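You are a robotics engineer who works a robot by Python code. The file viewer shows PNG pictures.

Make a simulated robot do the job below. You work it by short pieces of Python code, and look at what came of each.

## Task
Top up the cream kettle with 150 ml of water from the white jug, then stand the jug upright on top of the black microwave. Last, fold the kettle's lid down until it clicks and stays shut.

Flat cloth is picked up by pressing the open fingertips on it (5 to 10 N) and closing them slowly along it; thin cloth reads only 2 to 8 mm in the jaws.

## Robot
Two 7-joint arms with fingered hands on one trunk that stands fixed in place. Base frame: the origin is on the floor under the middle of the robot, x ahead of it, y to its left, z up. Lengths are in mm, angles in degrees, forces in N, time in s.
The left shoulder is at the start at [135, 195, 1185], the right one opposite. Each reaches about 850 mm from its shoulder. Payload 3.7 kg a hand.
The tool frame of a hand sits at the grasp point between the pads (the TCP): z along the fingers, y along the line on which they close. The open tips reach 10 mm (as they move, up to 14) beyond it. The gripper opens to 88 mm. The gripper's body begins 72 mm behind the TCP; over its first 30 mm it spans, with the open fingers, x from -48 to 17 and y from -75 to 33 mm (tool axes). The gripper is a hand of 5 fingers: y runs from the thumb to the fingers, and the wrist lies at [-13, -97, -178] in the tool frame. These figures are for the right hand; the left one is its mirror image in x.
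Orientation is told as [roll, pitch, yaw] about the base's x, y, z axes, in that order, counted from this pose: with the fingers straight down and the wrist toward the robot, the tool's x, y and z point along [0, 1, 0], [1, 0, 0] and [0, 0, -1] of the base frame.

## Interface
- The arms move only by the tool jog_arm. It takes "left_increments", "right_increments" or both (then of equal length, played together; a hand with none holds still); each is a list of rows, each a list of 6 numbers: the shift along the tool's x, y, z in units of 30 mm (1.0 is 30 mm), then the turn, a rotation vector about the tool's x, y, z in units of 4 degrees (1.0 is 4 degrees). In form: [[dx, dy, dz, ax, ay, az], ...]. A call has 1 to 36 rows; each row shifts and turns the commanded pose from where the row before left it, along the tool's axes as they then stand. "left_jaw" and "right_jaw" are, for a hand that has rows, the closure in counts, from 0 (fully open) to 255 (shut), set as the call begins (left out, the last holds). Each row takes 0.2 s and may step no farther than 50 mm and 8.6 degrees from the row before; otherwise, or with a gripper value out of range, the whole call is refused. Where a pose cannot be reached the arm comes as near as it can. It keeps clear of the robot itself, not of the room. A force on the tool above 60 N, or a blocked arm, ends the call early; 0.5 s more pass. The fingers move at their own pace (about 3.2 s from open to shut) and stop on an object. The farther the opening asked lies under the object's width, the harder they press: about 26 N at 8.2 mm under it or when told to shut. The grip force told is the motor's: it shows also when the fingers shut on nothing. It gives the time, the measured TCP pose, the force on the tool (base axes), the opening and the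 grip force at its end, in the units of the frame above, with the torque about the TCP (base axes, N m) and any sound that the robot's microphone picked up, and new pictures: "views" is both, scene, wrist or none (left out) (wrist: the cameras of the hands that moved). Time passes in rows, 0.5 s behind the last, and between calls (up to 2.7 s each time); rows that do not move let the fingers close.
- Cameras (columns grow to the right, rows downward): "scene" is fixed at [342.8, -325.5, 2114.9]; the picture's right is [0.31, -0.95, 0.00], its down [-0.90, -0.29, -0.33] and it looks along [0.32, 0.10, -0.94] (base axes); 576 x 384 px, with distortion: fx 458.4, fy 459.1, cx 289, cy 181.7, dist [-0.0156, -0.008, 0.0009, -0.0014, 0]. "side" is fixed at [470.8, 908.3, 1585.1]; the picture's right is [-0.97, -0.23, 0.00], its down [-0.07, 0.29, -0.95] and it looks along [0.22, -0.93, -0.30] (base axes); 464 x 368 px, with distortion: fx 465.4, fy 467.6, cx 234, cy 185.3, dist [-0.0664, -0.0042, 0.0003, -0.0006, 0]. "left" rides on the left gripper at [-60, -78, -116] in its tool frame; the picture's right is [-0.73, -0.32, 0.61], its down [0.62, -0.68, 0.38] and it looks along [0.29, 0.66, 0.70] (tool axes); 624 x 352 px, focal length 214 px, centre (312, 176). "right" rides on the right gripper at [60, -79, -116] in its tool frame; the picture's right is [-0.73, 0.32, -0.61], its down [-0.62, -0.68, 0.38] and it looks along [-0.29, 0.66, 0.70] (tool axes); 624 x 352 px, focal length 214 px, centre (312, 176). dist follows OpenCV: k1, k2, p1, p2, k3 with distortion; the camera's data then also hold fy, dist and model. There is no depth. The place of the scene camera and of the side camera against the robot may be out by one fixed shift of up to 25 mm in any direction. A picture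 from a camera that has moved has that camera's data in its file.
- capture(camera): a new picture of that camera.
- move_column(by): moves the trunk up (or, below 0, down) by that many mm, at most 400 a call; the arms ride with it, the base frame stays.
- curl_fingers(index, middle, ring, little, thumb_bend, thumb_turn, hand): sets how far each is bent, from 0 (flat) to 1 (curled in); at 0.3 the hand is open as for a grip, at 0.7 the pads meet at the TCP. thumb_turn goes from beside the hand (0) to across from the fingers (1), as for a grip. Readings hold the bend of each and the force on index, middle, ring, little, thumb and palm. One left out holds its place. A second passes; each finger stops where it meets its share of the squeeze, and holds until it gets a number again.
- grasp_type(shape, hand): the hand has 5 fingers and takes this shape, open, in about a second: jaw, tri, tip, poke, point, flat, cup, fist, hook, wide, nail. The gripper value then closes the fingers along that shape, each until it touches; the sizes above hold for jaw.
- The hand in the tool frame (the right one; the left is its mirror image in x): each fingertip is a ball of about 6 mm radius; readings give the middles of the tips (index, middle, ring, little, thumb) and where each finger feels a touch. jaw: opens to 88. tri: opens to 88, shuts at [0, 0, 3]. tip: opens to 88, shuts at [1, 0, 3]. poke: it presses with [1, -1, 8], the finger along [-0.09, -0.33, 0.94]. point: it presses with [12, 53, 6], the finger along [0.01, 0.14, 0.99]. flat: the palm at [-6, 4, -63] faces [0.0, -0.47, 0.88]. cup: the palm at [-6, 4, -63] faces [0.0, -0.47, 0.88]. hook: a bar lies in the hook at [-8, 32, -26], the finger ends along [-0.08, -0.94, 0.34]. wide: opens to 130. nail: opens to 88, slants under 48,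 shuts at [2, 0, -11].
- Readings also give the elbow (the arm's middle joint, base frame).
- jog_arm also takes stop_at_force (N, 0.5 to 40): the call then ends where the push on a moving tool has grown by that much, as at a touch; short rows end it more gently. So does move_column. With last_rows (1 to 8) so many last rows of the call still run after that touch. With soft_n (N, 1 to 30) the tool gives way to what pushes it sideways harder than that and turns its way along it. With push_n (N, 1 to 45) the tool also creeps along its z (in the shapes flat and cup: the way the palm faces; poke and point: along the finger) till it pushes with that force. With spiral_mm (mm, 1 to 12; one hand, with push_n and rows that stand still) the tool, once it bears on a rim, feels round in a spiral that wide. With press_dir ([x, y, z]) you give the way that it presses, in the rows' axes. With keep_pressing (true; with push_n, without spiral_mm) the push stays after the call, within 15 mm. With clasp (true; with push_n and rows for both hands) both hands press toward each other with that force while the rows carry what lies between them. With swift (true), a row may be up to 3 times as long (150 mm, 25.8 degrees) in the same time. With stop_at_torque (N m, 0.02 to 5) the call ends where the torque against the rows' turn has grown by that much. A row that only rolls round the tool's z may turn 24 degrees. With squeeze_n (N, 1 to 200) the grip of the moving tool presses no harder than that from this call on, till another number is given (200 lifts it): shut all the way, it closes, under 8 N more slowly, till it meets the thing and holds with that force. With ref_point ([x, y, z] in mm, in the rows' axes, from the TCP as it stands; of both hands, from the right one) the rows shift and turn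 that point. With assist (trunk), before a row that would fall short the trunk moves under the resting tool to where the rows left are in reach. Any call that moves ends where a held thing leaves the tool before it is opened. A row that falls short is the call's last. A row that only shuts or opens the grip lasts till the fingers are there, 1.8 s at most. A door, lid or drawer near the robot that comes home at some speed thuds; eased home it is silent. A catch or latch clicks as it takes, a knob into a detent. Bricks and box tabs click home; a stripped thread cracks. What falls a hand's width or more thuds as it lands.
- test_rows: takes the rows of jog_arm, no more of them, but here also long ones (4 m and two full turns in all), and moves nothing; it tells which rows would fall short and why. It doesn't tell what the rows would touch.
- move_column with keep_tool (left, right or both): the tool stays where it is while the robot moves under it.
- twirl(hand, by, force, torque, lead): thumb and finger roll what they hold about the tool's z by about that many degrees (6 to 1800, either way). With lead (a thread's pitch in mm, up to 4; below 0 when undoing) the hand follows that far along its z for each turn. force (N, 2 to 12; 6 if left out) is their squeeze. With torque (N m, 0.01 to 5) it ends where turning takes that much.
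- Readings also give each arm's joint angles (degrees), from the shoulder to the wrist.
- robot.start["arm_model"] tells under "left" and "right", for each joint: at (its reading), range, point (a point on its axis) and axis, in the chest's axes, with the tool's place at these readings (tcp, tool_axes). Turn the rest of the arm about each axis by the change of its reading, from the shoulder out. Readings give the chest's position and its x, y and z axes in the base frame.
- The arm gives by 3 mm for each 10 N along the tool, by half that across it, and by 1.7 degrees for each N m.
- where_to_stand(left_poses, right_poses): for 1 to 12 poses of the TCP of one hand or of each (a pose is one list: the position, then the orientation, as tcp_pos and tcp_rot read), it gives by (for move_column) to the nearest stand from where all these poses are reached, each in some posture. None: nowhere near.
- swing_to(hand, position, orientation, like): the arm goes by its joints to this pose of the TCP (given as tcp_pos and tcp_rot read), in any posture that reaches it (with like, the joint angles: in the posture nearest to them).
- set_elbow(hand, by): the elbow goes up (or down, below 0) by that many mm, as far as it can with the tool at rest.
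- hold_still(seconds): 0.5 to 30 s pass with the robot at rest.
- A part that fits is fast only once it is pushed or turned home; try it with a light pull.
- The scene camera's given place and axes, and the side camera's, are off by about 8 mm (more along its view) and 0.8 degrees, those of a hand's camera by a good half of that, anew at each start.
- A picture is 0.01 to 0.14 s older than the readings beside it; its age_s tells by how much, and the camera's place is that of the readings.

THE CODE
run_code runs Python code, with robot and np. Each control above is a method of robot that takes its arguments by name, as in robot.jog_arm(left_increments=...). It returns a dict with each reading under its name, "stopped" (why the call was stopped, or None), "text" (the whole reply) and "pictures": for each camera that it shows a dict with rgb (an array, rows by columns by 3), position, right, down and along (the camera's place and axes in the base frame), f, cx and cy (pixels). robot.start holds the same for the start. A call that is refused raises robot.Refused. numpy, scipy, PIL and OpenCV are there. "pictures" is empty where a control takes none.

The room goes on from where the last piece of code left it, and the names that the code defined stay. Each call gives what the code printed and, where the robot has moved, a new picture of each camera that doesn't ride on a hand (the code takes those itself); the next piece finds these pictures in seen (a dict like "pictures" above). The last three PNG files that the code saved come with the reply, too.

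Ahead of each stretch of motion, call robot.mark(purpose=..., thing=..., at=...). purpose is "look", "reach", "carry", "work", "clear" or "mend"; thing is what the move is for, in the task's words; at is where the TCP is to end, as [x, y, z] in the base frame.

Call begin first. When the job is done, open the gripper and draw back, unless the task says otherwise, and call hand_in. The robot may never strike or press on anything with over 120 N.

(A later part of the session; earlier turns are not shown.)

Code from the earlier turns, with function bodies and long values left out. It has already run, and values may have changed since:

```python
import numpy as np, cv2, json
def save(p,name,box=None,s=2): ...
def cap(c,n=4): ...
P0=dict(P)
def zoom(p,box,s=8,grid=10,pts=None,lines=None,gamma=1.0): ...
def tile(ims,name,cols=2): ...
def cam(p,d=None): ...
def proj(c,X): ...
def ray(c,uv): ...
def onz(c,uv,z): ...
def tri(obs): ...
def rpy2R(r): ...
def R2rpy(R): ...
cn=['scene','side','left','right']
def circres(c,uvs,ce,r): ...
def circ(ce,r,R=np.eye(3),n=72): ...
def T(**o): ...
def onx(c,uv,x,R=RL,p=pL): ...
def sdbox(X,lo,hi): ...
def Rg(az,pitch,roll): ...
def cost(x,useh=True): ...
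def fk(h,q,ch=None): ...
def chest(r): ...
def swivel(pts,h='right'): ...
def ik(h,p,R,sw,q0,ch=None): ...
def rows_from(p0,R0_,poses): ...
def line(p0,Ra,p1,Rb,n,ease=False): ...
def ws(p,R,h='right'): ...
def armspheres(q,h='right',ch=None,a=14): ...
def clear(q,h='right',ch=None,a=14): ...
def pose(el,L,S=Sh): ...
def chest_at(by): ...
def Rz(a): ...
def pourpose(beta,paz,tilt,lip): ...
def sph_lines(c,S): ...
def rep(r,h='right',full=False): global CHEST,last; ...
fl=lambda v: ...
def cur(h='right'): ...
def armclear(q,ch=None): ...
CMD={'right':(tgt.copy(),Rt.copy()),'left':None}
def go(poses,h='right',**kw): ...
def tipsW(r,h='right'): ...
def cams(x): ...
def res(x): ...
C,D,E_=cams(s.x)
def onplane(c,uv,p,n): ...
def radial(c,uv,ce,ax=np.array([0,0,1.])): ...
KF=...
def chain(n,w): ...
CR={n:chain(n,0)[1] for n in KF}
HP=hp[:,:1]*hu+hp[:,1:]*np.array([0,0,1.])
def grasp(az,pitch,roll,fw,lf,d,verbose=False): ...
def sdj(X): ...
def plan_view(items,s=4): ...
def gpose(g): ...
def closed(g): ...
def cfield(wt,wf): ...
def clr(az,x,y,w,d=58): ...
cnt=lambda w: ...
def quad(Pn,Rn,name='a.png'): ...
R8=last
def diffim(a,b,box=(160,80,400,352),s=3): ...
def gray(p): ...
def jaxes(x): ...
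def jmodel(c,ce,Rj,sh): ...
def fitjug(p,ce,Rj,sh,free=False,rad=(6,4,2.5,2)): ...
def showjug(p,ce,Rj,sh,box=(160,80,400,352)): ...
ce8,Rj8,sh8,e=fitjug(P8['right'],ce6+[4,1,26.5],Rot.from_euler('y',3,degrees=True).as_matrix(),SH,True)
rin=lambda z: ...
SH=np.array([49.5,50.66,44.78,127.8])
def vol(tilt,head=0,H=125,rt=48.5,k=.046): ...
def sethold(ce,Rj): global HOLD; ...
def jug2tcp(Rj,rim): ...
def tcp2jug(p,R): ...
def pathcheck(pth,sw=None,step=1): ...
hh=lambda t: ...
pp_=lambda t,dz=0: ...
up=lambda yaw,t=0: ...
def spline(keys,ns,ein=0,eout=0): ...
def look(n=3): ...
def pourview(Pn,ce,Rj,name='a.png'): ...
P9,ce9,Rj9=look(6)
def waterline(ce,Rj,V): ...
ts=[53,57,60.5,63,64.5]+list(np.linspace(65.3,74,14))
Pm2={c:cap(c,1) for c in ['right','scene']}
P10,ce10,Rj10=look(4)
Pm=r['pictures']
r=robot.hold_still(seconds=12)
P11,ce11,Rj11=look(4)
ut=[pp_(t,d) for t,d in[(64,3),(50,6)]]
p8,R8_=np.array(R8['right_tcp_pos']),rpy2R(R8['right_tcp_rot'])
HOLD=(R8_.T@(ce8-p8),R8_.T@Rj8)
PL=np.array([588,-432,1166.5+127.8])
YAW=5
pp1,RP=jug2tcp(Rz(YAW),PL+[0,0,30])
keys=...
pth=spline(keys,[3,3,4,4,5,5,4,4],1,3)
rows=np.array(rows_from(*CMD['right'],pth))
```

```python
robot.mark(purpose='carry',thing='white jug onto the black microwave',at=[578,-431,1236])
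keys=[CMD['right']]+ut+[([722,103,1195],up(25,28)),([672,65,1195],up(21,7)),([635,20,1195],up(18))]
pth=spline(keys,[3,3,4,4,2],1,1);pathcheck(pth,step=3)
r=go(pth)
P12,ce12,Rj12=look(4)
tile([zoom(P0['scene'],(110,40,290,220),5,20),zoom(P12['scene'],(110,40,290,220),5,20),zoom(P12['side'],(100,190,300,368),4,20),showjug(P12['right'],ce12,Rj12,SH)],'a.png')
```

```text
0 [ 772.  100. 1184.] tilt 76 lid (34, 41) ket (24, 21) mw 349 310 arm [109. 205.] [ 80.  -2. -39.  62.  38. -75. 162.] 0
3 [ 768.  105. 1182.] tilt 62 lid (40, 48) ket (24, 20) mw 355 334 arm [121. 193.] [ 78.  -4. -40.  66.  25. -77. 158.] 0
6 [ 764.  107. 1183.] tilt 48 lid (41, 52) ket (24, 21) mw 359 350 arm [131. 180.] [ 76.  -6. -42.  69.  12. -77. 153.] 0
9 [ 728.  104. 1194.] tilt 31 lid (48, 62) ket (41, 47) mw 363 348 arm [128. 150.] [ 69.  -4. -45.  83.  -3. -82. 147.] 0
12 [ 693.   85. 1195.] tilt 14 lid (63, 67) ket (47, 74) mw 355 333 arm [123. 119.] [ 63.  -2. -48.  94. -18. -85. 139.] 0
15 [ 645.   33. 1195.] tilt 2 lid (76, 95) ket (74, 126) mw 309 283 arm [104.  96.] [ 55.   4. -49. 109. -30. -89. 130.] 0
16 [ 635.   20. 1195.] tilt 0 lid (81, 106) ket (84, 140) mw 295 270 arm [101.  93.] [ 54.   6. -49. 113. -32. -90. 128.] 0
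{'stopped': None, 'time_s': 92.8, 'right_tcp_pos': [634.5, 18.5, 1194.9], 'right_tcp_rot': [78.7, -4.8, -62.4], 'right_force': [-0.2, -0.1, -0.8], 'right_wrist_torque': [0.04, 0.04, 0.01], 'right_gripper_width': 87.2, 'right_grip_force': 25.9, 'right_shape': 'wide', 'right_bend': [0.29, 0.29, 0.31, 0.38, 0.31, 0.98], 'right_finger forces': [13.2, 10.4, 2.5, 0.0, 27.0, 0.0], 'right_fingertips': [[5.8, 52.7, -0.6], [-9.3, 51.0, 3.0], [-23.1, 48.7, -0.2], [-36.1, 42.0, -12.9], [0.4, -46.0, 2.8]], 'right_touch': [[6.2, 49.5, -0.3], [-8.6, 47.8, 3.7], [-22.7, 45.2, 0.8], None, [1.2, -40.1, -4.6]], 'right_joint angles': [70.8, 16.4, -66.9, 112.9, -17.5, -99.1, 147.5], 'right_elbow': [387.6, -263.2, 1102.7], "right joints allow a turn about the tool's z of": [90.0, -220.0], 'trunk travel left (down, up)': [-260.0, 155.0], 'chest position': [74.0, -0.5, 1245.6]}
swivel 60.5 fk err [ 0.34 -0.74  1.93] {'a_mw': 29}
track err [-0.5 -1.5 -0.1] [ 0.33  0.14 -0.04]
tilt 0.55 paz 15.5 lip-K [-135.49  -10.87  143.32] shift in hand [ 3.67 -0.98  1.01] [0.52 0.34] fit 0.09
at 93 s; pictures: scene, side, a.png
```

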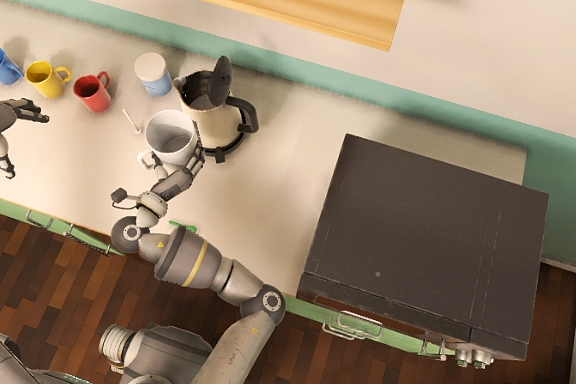

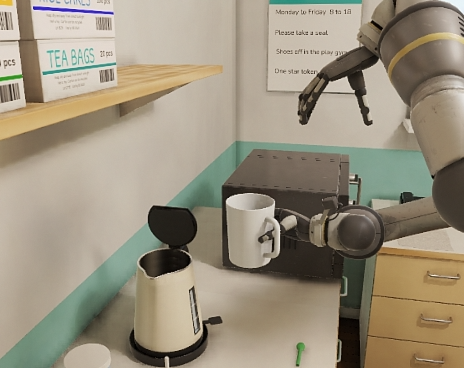

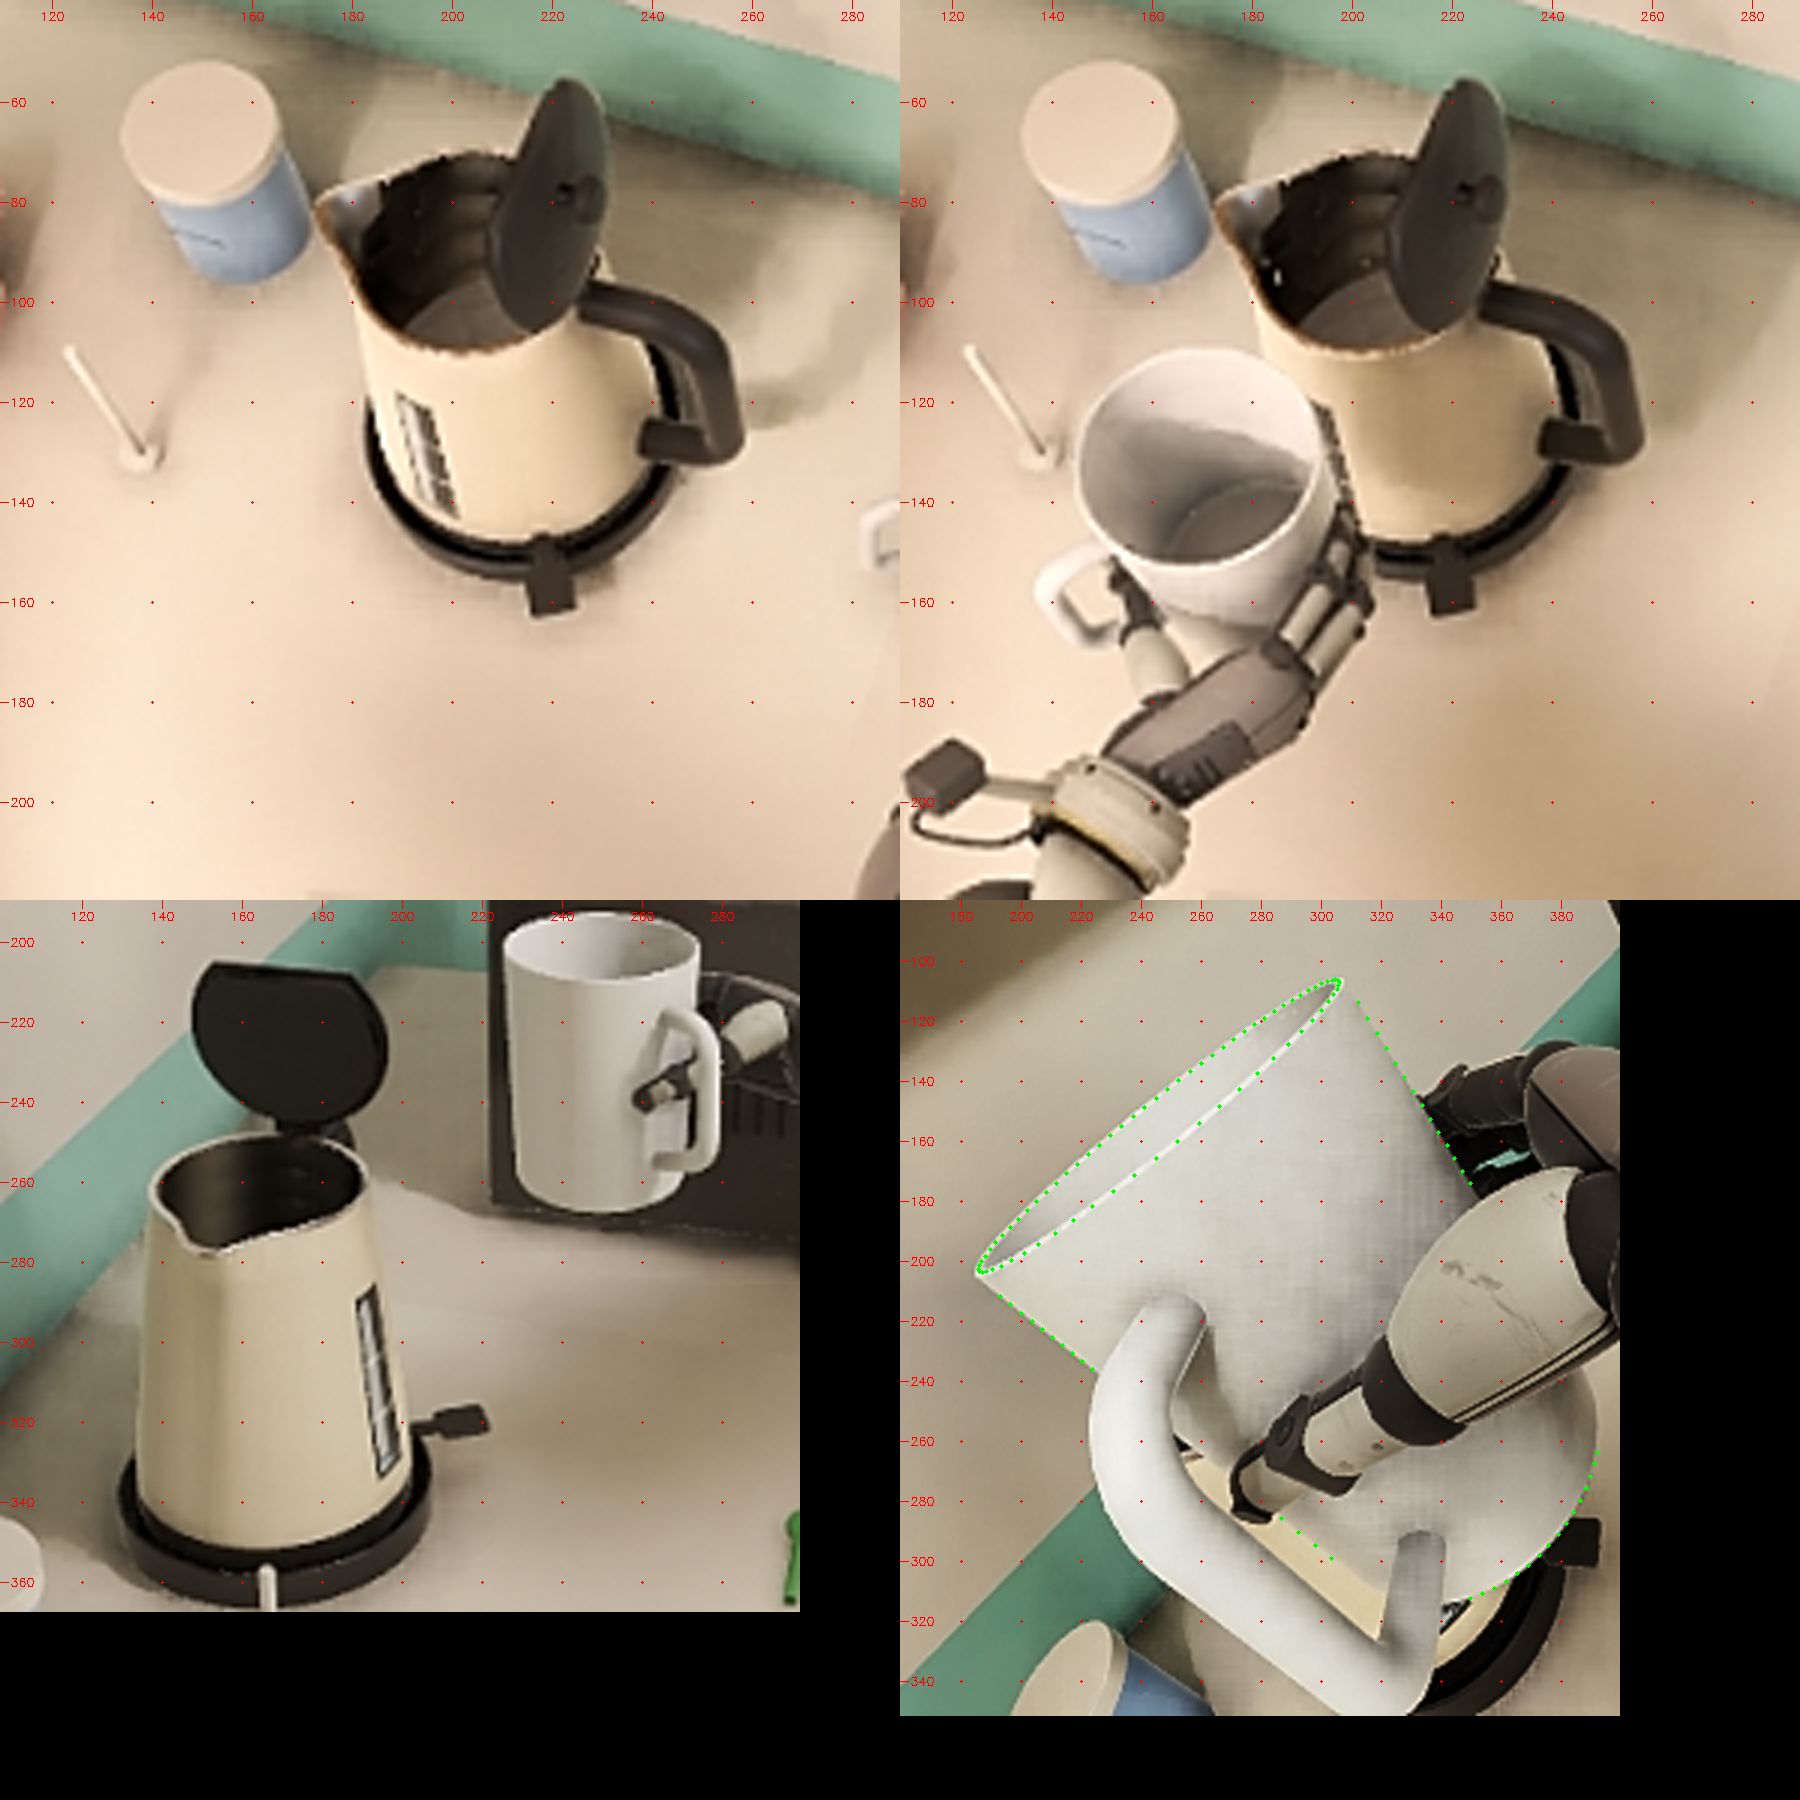

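```python
sethold(ce12,Rj12)
q,e=ik('right',*cur(),18,last['right_joint angles']);dz=fk('right',q)[0][3][2]-last['right_elbow'][2];print(dz,q,armclear(q))
r=robot.set_elbow(hand='right',by=float(dz));rep(r)
pp1,RP=jug2tcp(Rz(YAW),PL+[0,0,14])
keys=[CMD['right'],([588,-70,1218],up(15)),([562,-205,1268],up(11)),([564,-340,1276],up(7)),(pp1+[-1,8,16],RP),(pp1,RP)]
pth=spline(keys,[3,4,4,3,2],1,1);pathcheck(pth,sw=40,step=2)
if swivel(fk('right',np.array(last['right_joint angles']))[0])<28:
    r=go(pth)
    P13,ce13,Rj13=look(4);print(ce13,np.degrees(Rj13[:,2]))
    tile([zoom(P13['scene'],(290,150,440,300),5,20),zoom(P13['side'],(240,100,380,220),6,20),zoom(P13['scene'],(110,40,290,220),4,20),showjug(P13['right'],ce13,Rj13,SH)],'a.png')
```

```text
-114.50415798125937 [ 43.88  -4.62 -38.14 112.81 -40.01 -81.3  115.85] (np.float64(169.994060561279), np.float64(95.56486926302591))
{'stopped': None, 'time_s': 94.3, 'right_tcp_pos': [634.7, 18.7, 1194.8], 'right_tcp_rot': [78.7, -4.8, -62.4], 'right_force': [0.1, -0.2, -1.9], 'right_wrist_torque': [0.01, 0.03, 0.03], 'right_gripper_width': 87.2, 'right_grip_force': 26.1, 'right_shape': 'wide', 'right_bend': [0.29, 0.29, 0.31, 0.38, 0.31, 0.98], 'right_finger forces': [13.1, 10.5, 2.4, 0.0, 26.9, 0.0], 'right_fingertips': [[5.8, 52.7, -0.6], [-9.3, 51.0, 3.0], [-23.1, 48.7, -0.2], [-36.1, 42.0, -12.9], [0.4, -46.0, 2.8]], 'right_touch': [[5.8, 49.1, -1.0], [-8.4, 47.5, 3.9], [-22.2, 44.5, 1.3], None, [1.4, -40.3, -4.3]], 'right_joint angles': [44.2, -4.3, -38.2, 112.8, -39.7, -81.4, 116.0], 'right_elbow': [309.6, -150.3, 988.3], 'trunk travel left (down, up)': [-260.0, 155.0], 'chest position': [73.8, -0.8, 1245.7]}
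swivel 18.4 fk err [ 0.44 -1.39  1.45] {}
0 [ 625.    6. 1198.] tilt 0 lid (85, 119) ket (94, 155) mw 280 257 arm [82. 98.] [ 55.   9. -51. 116. -30. -93. 130.] 0
2 [ 593.  -54. 1213.] tilt 0 lid (124, 175) ket (145, 215) mw 220 200 arm [ 61. 102.] [ 53.  16. -46. 128. -27. -98. 126.] 0
4 [ 574. -119. 1238.] tilt 0 lid (169, 225) ket (198, 264) mw 156 144 arm [ 50. 116.] [  51.   23.  -38.  136.  -21. -101.  122.] 0
6 [ 563. -188. 1265.] tilt 0 lid (221, 267) ket (249, 312) mw 92 99 arm [ 52. 139.] [  50.   31.  -26.  141.  -11. -101.  120.] 0
8 [ 562. -257. 1273.] tilt 0 lid (273, 307) ket (282, 346) mw 41 72 arm [ 51. 167.] [ 45.  39. -14. 141.  -1. -95. 119.] 0
10 [ 564. -325. 1276.] tilt 0 lid (329, 353) ket (322, 374) mw 40 74 arm [ 64. 199.] [ 37.  46.  -1. 137.   7. -87. 118.] 0
12 [ 569. -389. 1272.] tilt 0 lid (382, 398) ket (363, 403) mw 37 71 arm [ 71. 229.] [ 30.  50.  10. 132.  12. -78. 116.] 0
14 [ 575. -424. 1262.] tilt 0 lid (410, 422) ket (383, 417) mw 26 60 arm [ 68. 241.] [ 25.  50.  15. 128.  14. -71. 115.] 0
16 [ 575. -429. 1249.] tilt 0 lid (414, 424) ket (383, 415) mw 13 47 arm [ 65. 236.] [ 22.  49.  16. 127.  14. -69. 114.] 0
{'stopped': None, 'time_s': 98.2, 'right_tcp_pos': [575.1, -429.9, 1247.2], 'right_tcp_rot': [79.4, -4.8, -75.5], 'right_force': [-0.7, 0.0, -1.6], 'right_wrist_torque': [0.02, 0.0, 0.02], 'right_gripper_width': 87.2, 'right_grip_force': 26.0, 'right_shape': 'wide', 'right_bend': [0.29, 0.29, 0.31, 0.38, 0.31, 0.98], 'right_finger forces': [13.1, 10.4, 2.5, 0.0, 26.9, 0.1], 'right_fingertips': [[5.8, 52.7, -0.6], [-9.3, 51.0, 3.0], [-23.1, 48.7, -0.2], [-36.1, 42.0, -12.9], [0.4, -46.0, 2.8]], 'right_touch': [[6.2, 49.3, -0.9], [-8.9, 47.4, 4.1], [-23.4, 45.2, 2.0], None, [1.4, -40.7, -5.0]], 'right_joint angles': [27.8, 37.1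, 19.9, 126.8, 12.9, -71.8, 100.0], 'right_elbow': [205.2, -402.2, 1008.1], "right joints allow a turn about the tool's z of": [90.0, -350.0], 'trunk travel left (down, up)': [-260.0, 155.0], 'chest position': [74.2, -0.5, 1245.0]}
swivel 24.9 fk err [ 1.45 -0.03  1.53] {'a_mw': 47, 'h_mw': 48}
track err [-0.03 -1.37 -1.72] [ 0.15 -0.12 -0.08]
tilt 0.24 paz -105.7 lip-K [-256.71 -523.62  196.55] shift in hand [1.02 0.46 0.51] [ 0.05 -0.08] fit 0.09
[ 588.85 -433.08 1307.11] [-0.06 -0.23 57.3 ]
at 98 s; pictures: scene, side, a.png
```

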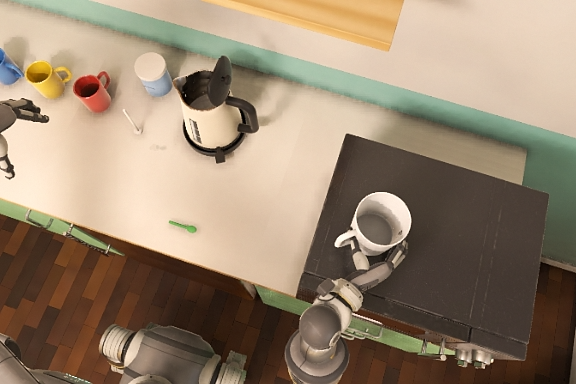

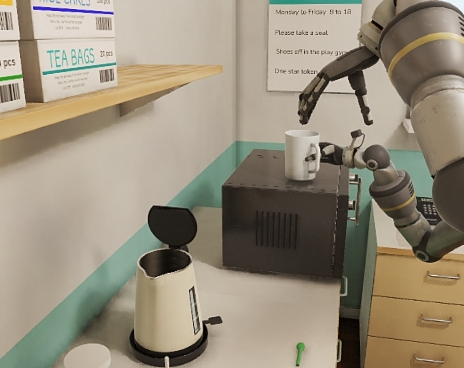

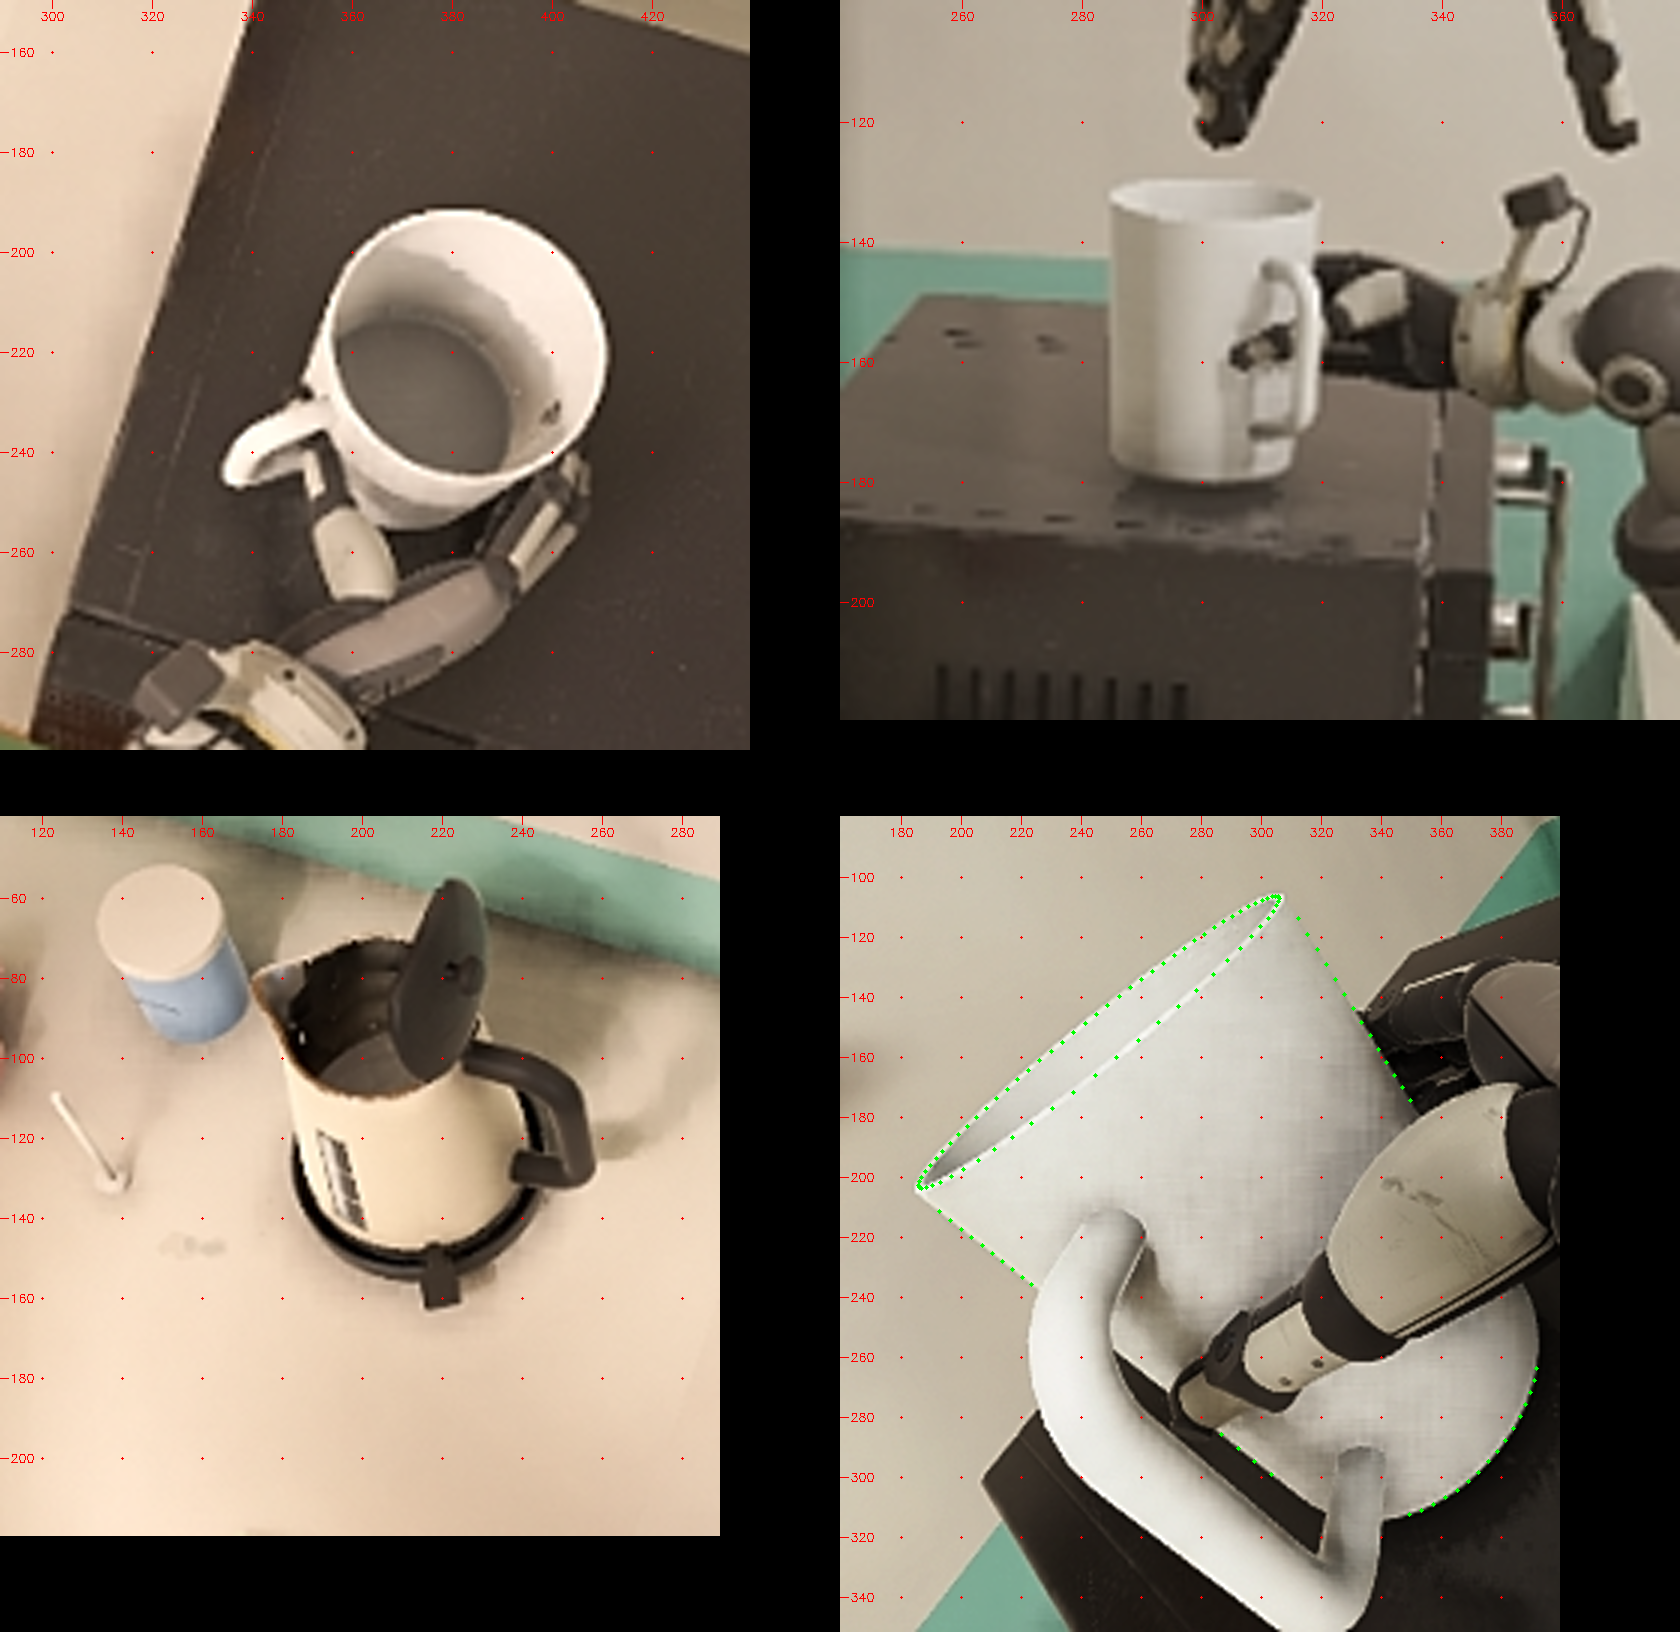

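```python
sethold(ce13,Rj13)
p1=CMD['right'][0].copy()
r=go([(p1-[0,0,z],RP) for z in (4,7.5,10,11.5,13,14.5,16,17.5,19)],stop_at_force=3)
P14,ce14,Rj14=look(6);print(ce14,np.degrees(Rj14[:,2]))
print([onz(C['scene'],uv,900) for uv in[(150,145),(166,147.5),(155,143.5),(155,148.5)]])
def stretch(im):
    im=im.astype(float);lo,hi=np.percentile(im,[25,99.5]);return np.clip((im-lo)/(hi-lo)*200+40,0,255).astype(np.uint8)
tile([zoom(P14['scene'],(125,115,205,180),10),zoom(P14['left'],(335,160,425,230),9),zoom(P14['side'],(270,120,350,195),8),zoom(P14['side'],(150,310,250,368),8)],'a.png')
```

```text
{'stopped': "stopped in row 4 (right hand): the force on the tool changed by as much as was asked; the commanded pose now lies on the row's line, as far along as the tool got", 'time_s': 99.5, 'right_tcp_pos': [574.6, -429.7, 1240.5], 'right_tcp_rot': [79.3, -4.8, -75.4], 'right_force': [0.2, -0.5, 0.9], 'right_wrist_torque': [-0.13, 0.01, 0.0], 'right_gripper_width': 87.2, 'right_grip_force': 26.7, 'right_shape': 'wide', 'right_bend': [0.29, 0.29, 0.31, 0.38, 0.31, 0.97], 'right_finger forces': [12.9, 10.4, 2.4, 0.0, 26.8, 0.0], 'right_fingertips': [[6.8, 53.6, -0.3], [-9.3, 51.0, 3.0], [-23.1, 48.7, -0.2], [-36.1, 42.0, -12.9], [0.5, -45.8, 2.8]], 'right_touch': [[6.2, 48.9, -1.0], [-8.1, 47.9, 4.2], [-22.1, 46.0, 0.9], None, [0.6, -40.1, -5.4]], 'right_joint angles': [26.5, 36.3, 20.4, 126.9, 12.4, -70.6, 99.7], 'right_elbow': [199.5, -400.6, 1001.9], "right joints allow a turn about the tool's z of": [90.0, -350.0], 'trunk travel left (down, up)': [-260.0, 156.0], 'chest position': [74.1, -0.4, 1245.0], 'stopped in row 4 (right hand)': "the force on the tool changed by as much as was asked; the commanded pose now lies on the row's line, as far along as the tool got"}
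swivel 24.7 fk err [ 1.33 -0.86  1.02] {'a_mw': 40, 'h_mw': 40}
track err [-0.53 -1.17 10.58] [ 0.13 -0.03  0.01]
tilt 0.24 paz -23.7 lip-K [-198.75 -494.62  190.67] shift in hand [-0.96  0.71  0.85] [0.2  0.09] fit 0.1
[ 587.5  -432.12 1301.24] [ 0.22 -0.1  57.3 ]
[array([720.78, 199.87, 900.  ]), array([727.75, 153.62, 900.  ]), array([729.48, 188.23, 900.  ]), array([715.22, 182.02, 900.  ])]
at 99 s; pictures: scene, side, a.png
```

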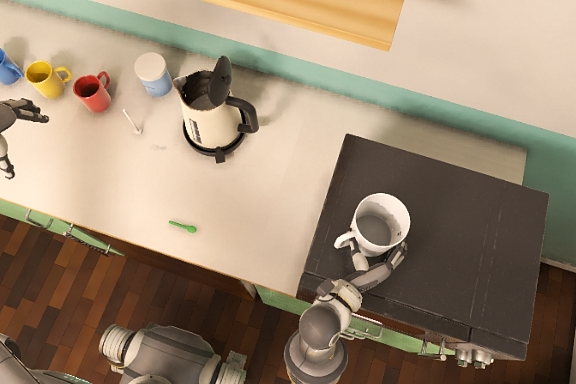

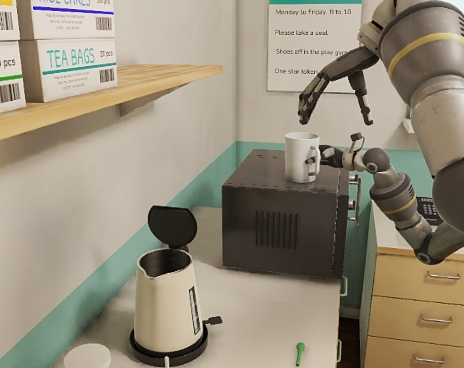

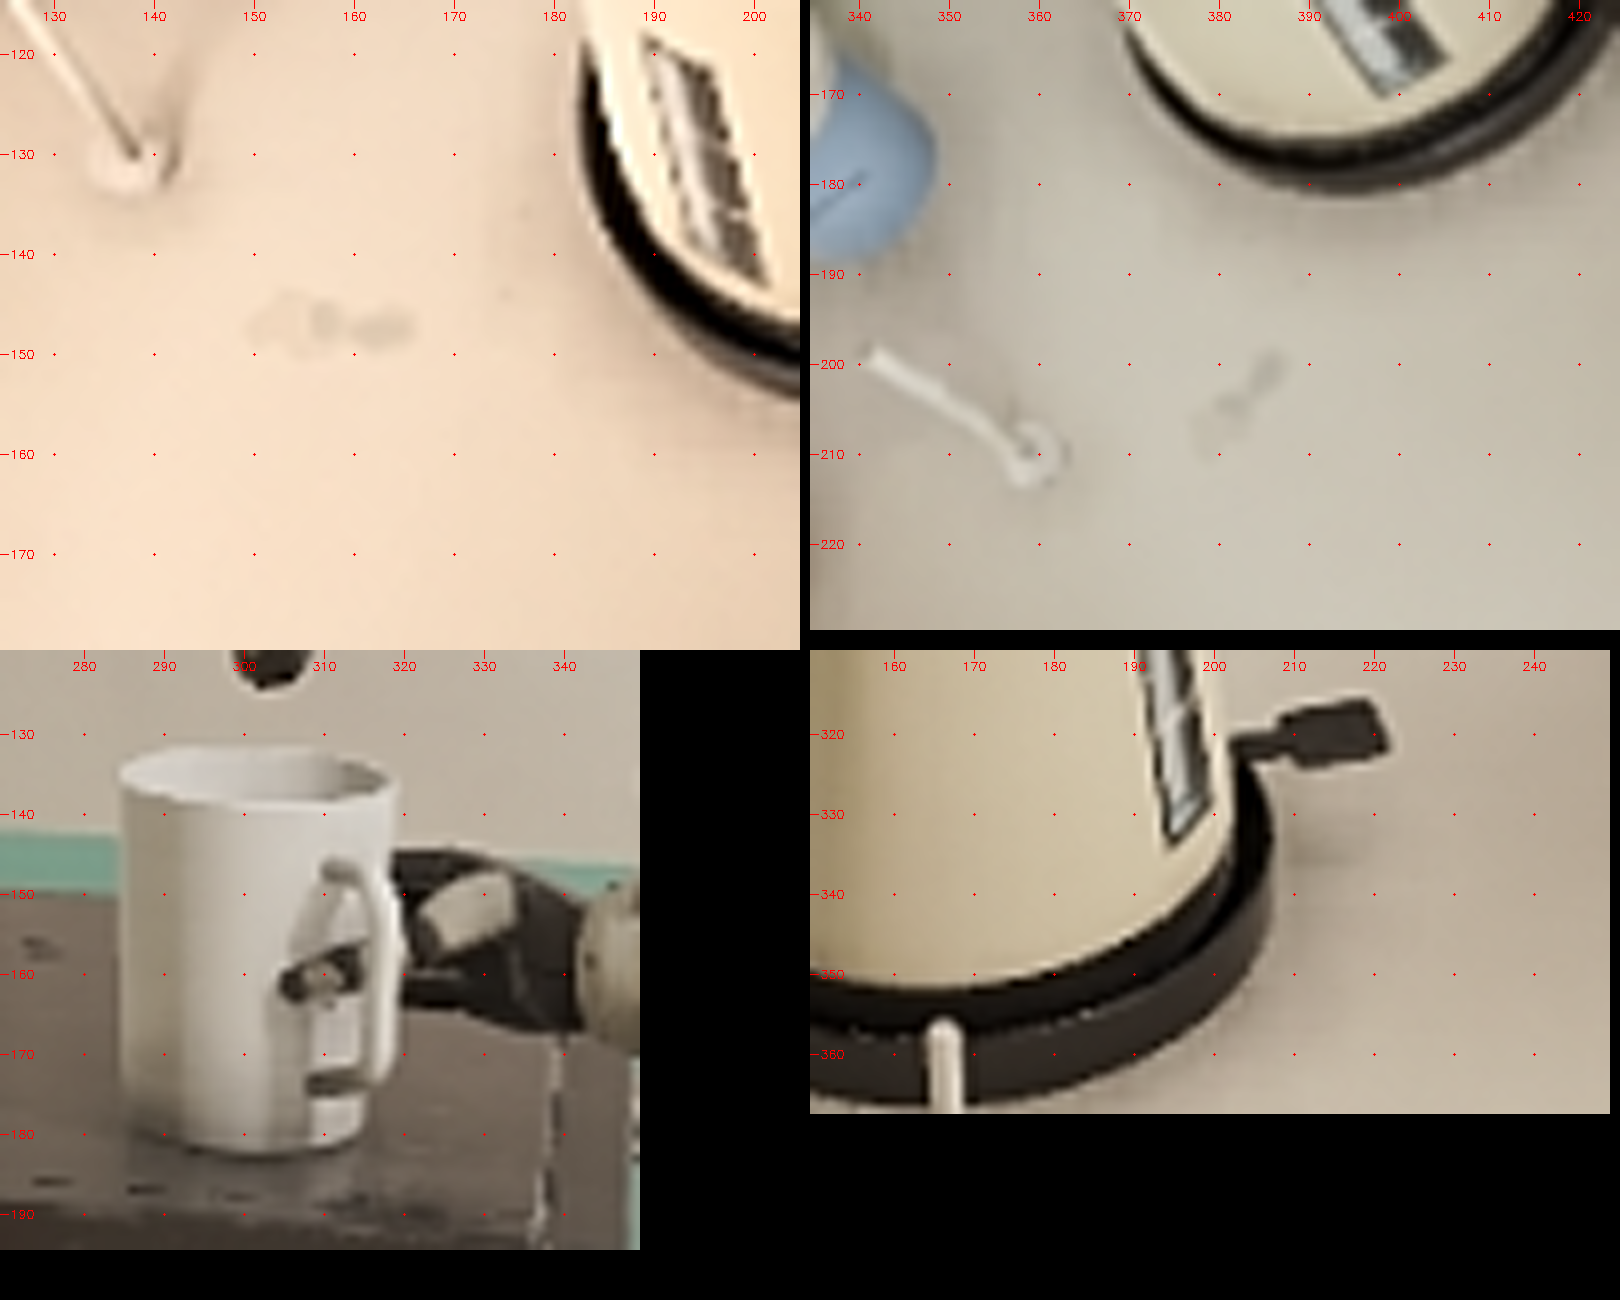

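```python
CMD['right']=(cur()[0],RP)
cj=ce14-[0,0,1.3];c=cam(P14['right'],D['right'])
ims=[]
for dy in (3,6):
    ims+=[zoom(P14['right'],(160,80,400,352),3,20,lines=[proj(c,HP@Rz(dy).T+cj+[0,0,1.3])],gamma=1.5),zoom(P14['scene'],(325,190,415,280),8,10,lines=[proj(C['scene'],HP@Rz(dy).T+cj),proj(C['scene'],circ(cj,50.4))])]
tile(ims,'a.png')
def clr2(p,R,w,dy=5):
    G=p-cj;tp,tr=chain('thumb',w);fp=np.concatenate([chain(n,w)[0] for n in list(KF)[1:]]);fr=np.concatenate([CR[n] for n in list(KF)[1:]])
    Tt=G+tp@R.T;Ff=G+fp@R.T
    return np.array([(sdj(Tt)-tr).min(),(sdj(Ff)-fr).min(),(np.linalg.norm(Tt[:,None]-HP@Rz(dy).T,axis=-1)-tr[:,None]-6).min()])
p1=CMD['right'][0]
print(clr2(p1,RP,80),clr2(p1,RP,92))
for w in (100,104):
  for x in (0,-5,-10,-15,-20,-25,-30,-40,-50):
    b=max((clr2(p1+[x,y,0],RP,w).min(),y) for y in range(-20,6));print(w,x,b[1],clr2(p1+[x,b[1],0],RP,w))
```

```text
[ -1.96 -14.64  12.35] [ 1.99 -8.33  9.07]
100 0 -5 [ 0.68  1.   10.56]
100 -5 -7 [3.   3.17 8.59]
100 -10 -9 [5.71 5.74 6.67]
100 -15 -13 [ 7.49 10.61  7.17]
100 -20 -17 [ 9.27 15.73  9.65]
100 -25 -20 [11.65 20.1  12.53]
100 -30 -20 [15.88 21.89 13.44]
100 -40 -20 [24.61 26.28 17.81]
100 -50 -20 [33.62 31.61 24.47]
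104 0 -4 [2.54 2.22 8.32]
104 -5 -6 [4.77 4.43 5.96]
104 -10 -11 [ 5.64 10.    5.86]
104 -15 -16 [ 7.24 15.84  7.84]
104 -20 -19 [10.01 19.97  9.84]
104 -25 -20 [13.81 22.41 11.09]
104 -30 -20 [18.12 24.19 12.39]
104 -40 -20 [26.81 28.53 17.47]
104 -50 -20 [35.77 33.8  24.63]
at 99 s; pictures: a.png
```

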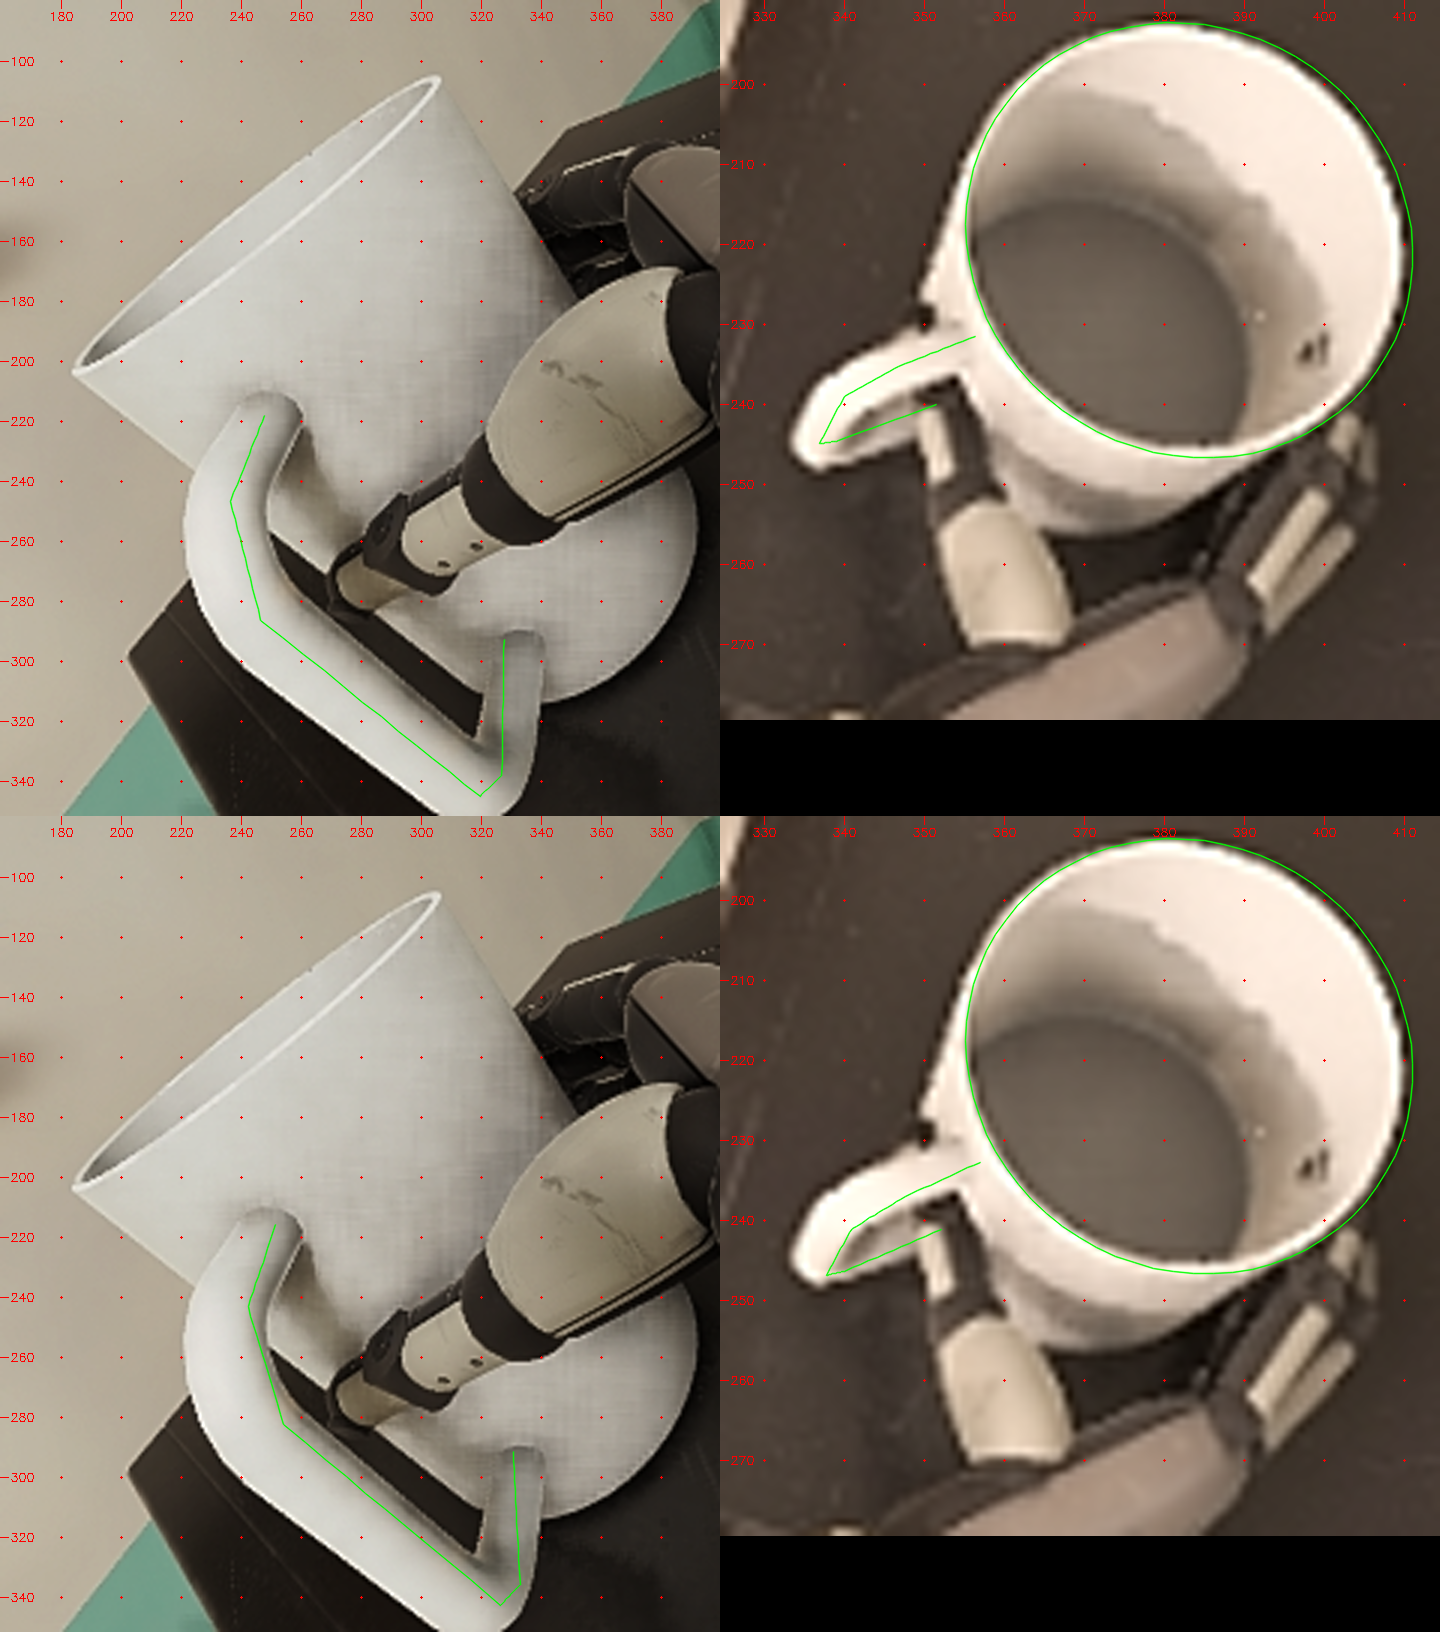

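```python
pe=p1+[-88,-58,45]
robot.mark(purpose='clear',thing='white jug',at=fl(pe))
r=go([(p1+[0,y,0],RP) for y in (0,0,-1,-2.5,-3.5)],jaw=cnt(104))
if r['right_gripper_width']>98 and max(r['right_finger forces'])<2:
    pth=[(p1+d,RP) for d in np.array([[-4,-6,0],[-10,-10.5,0],[-18,-17,1],[-28,-24,3],[-42,-32,8],[-58,-41,18],[-73,-50,31],[-84,-56,41],[-88,-58,45]],float)]
    print([clr2(p,R,104,2).min().round(1) for p,R in pth])
    r=go(pth)
P15={c:cap(c,4) for c in cn}
tile([zoom(P15['scene'],(300,170,450,330),5,20,lines=[proj(C['scene'],circ(cj,50.4))]),zoom(P15['side'],(260,100,400,220),6,20)],'a.png')
tile([zoom(P9['right'],(215,0,415,130),6,10,gamma=.6),zoom(P15['left'],(335,65,430,150),9,5,gamma=.6)],'b.png',1)
```

```text
{'stopped': None, 'time_s': 102.0, 'right_tcp_pos': [575.7, -434.0, 1241.3], 'right_tcp_rot': [79.4, -4.6, -75.3], 'right_force': [-0.1, -0.1, -0.3], 'right_wrist_torque': [0.02, 0.0, 0.01], 'right_gripper_width': 104.8, 'right_grip_force': 0.0, 'right_shape': 'wide', 'right_bend': [0.25, 0.25, 0.24, 0.19, 0.0, 1.0], 'right_finger forces': [0.1, 0.1, 0.1, 0.0, 0.1, 0.0], 'right_fingertips': [[5.3, 57.0, -1.4], [-9.2, 58.1, -0.9], [-22.5, 57.8, -4.1], [-36.5, 54.8, -20.7], [0.1, -58.0, -3.1]], 'right_joint angles': [26.6, 36.5, 20.6, 126.4, 12.8, -70.4, 99.6], 'right_elbow': [200.1, -399.2, 1003.3], "right joints allow a turn about the tool's z of": [90.0, -350.0], 'trunk travel left (down, up)': [-260.0, 156.0], 'chest position': [74.2, -0.5, 1245.0]}
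swivel 24.7 fk err [1.3  0.53 0.2 ] {'a_mw': 40, 'h_mw': 40}
track err [ 1.1 -0.8  0.8] [ 0.35 -0.07  0.12]
[np.float64(4.0), np.float64(5.9), np.float64(9.3), np.float64(14.2), np.float64(23.5), np.float64(36.3), np.float64(49.6), np.float64(59.9), np.float64(63.8)]
{'stopped': None, 'time_s': 104.1, 'right_tcp_pos': [488.0, -486.9, 1285.4], 'right_tcp_rot': [79.4, -4.6, -75.3], 'right_force': [0.0, -0.5, 0.3], 'right_wrist_torque': [-0.02, -0.01, -0.01], 'right_gripper_width': 104.8, 'right_grip_force': 0.1, 'right_shape': 'wide', 'right_bend': [0.25, 0.25, 0.24, 0.19, 0.0, 1.0], 'right_finger forces': [0.0, 0.1, 0.1, 0.0, 0.0, 0.0], 'right_fingertips': [[5.3, 57.0, -1.4], [-9.2, 58.1, -0.9], [-22.5, 57.8, -4.1], [-36.5, 54.8, -20.7], [0.1, -58.0, -3.1]], 'right_joint angles': [19.1, 43.3, 42.5, 131.6, 32.1, -76.8, 93.7], 'right_elbow': [157.8, -438.0, 1020.6], "right joints allow a turn about the tool's z of": [90.0, -360.0], 'trunk travel left (down, up)': [-260.0, 156.0], 'chest position': [74.3, 0.0, 1243.2]}
swivel 22.1 fk err [ 1.11  0.11 -0.25] {}
track err [ 1.4  0.8 -0.1] [ 0.35 -0.07  0.12]
at 104 s; pictures: scene, side, a.png, b.png
```

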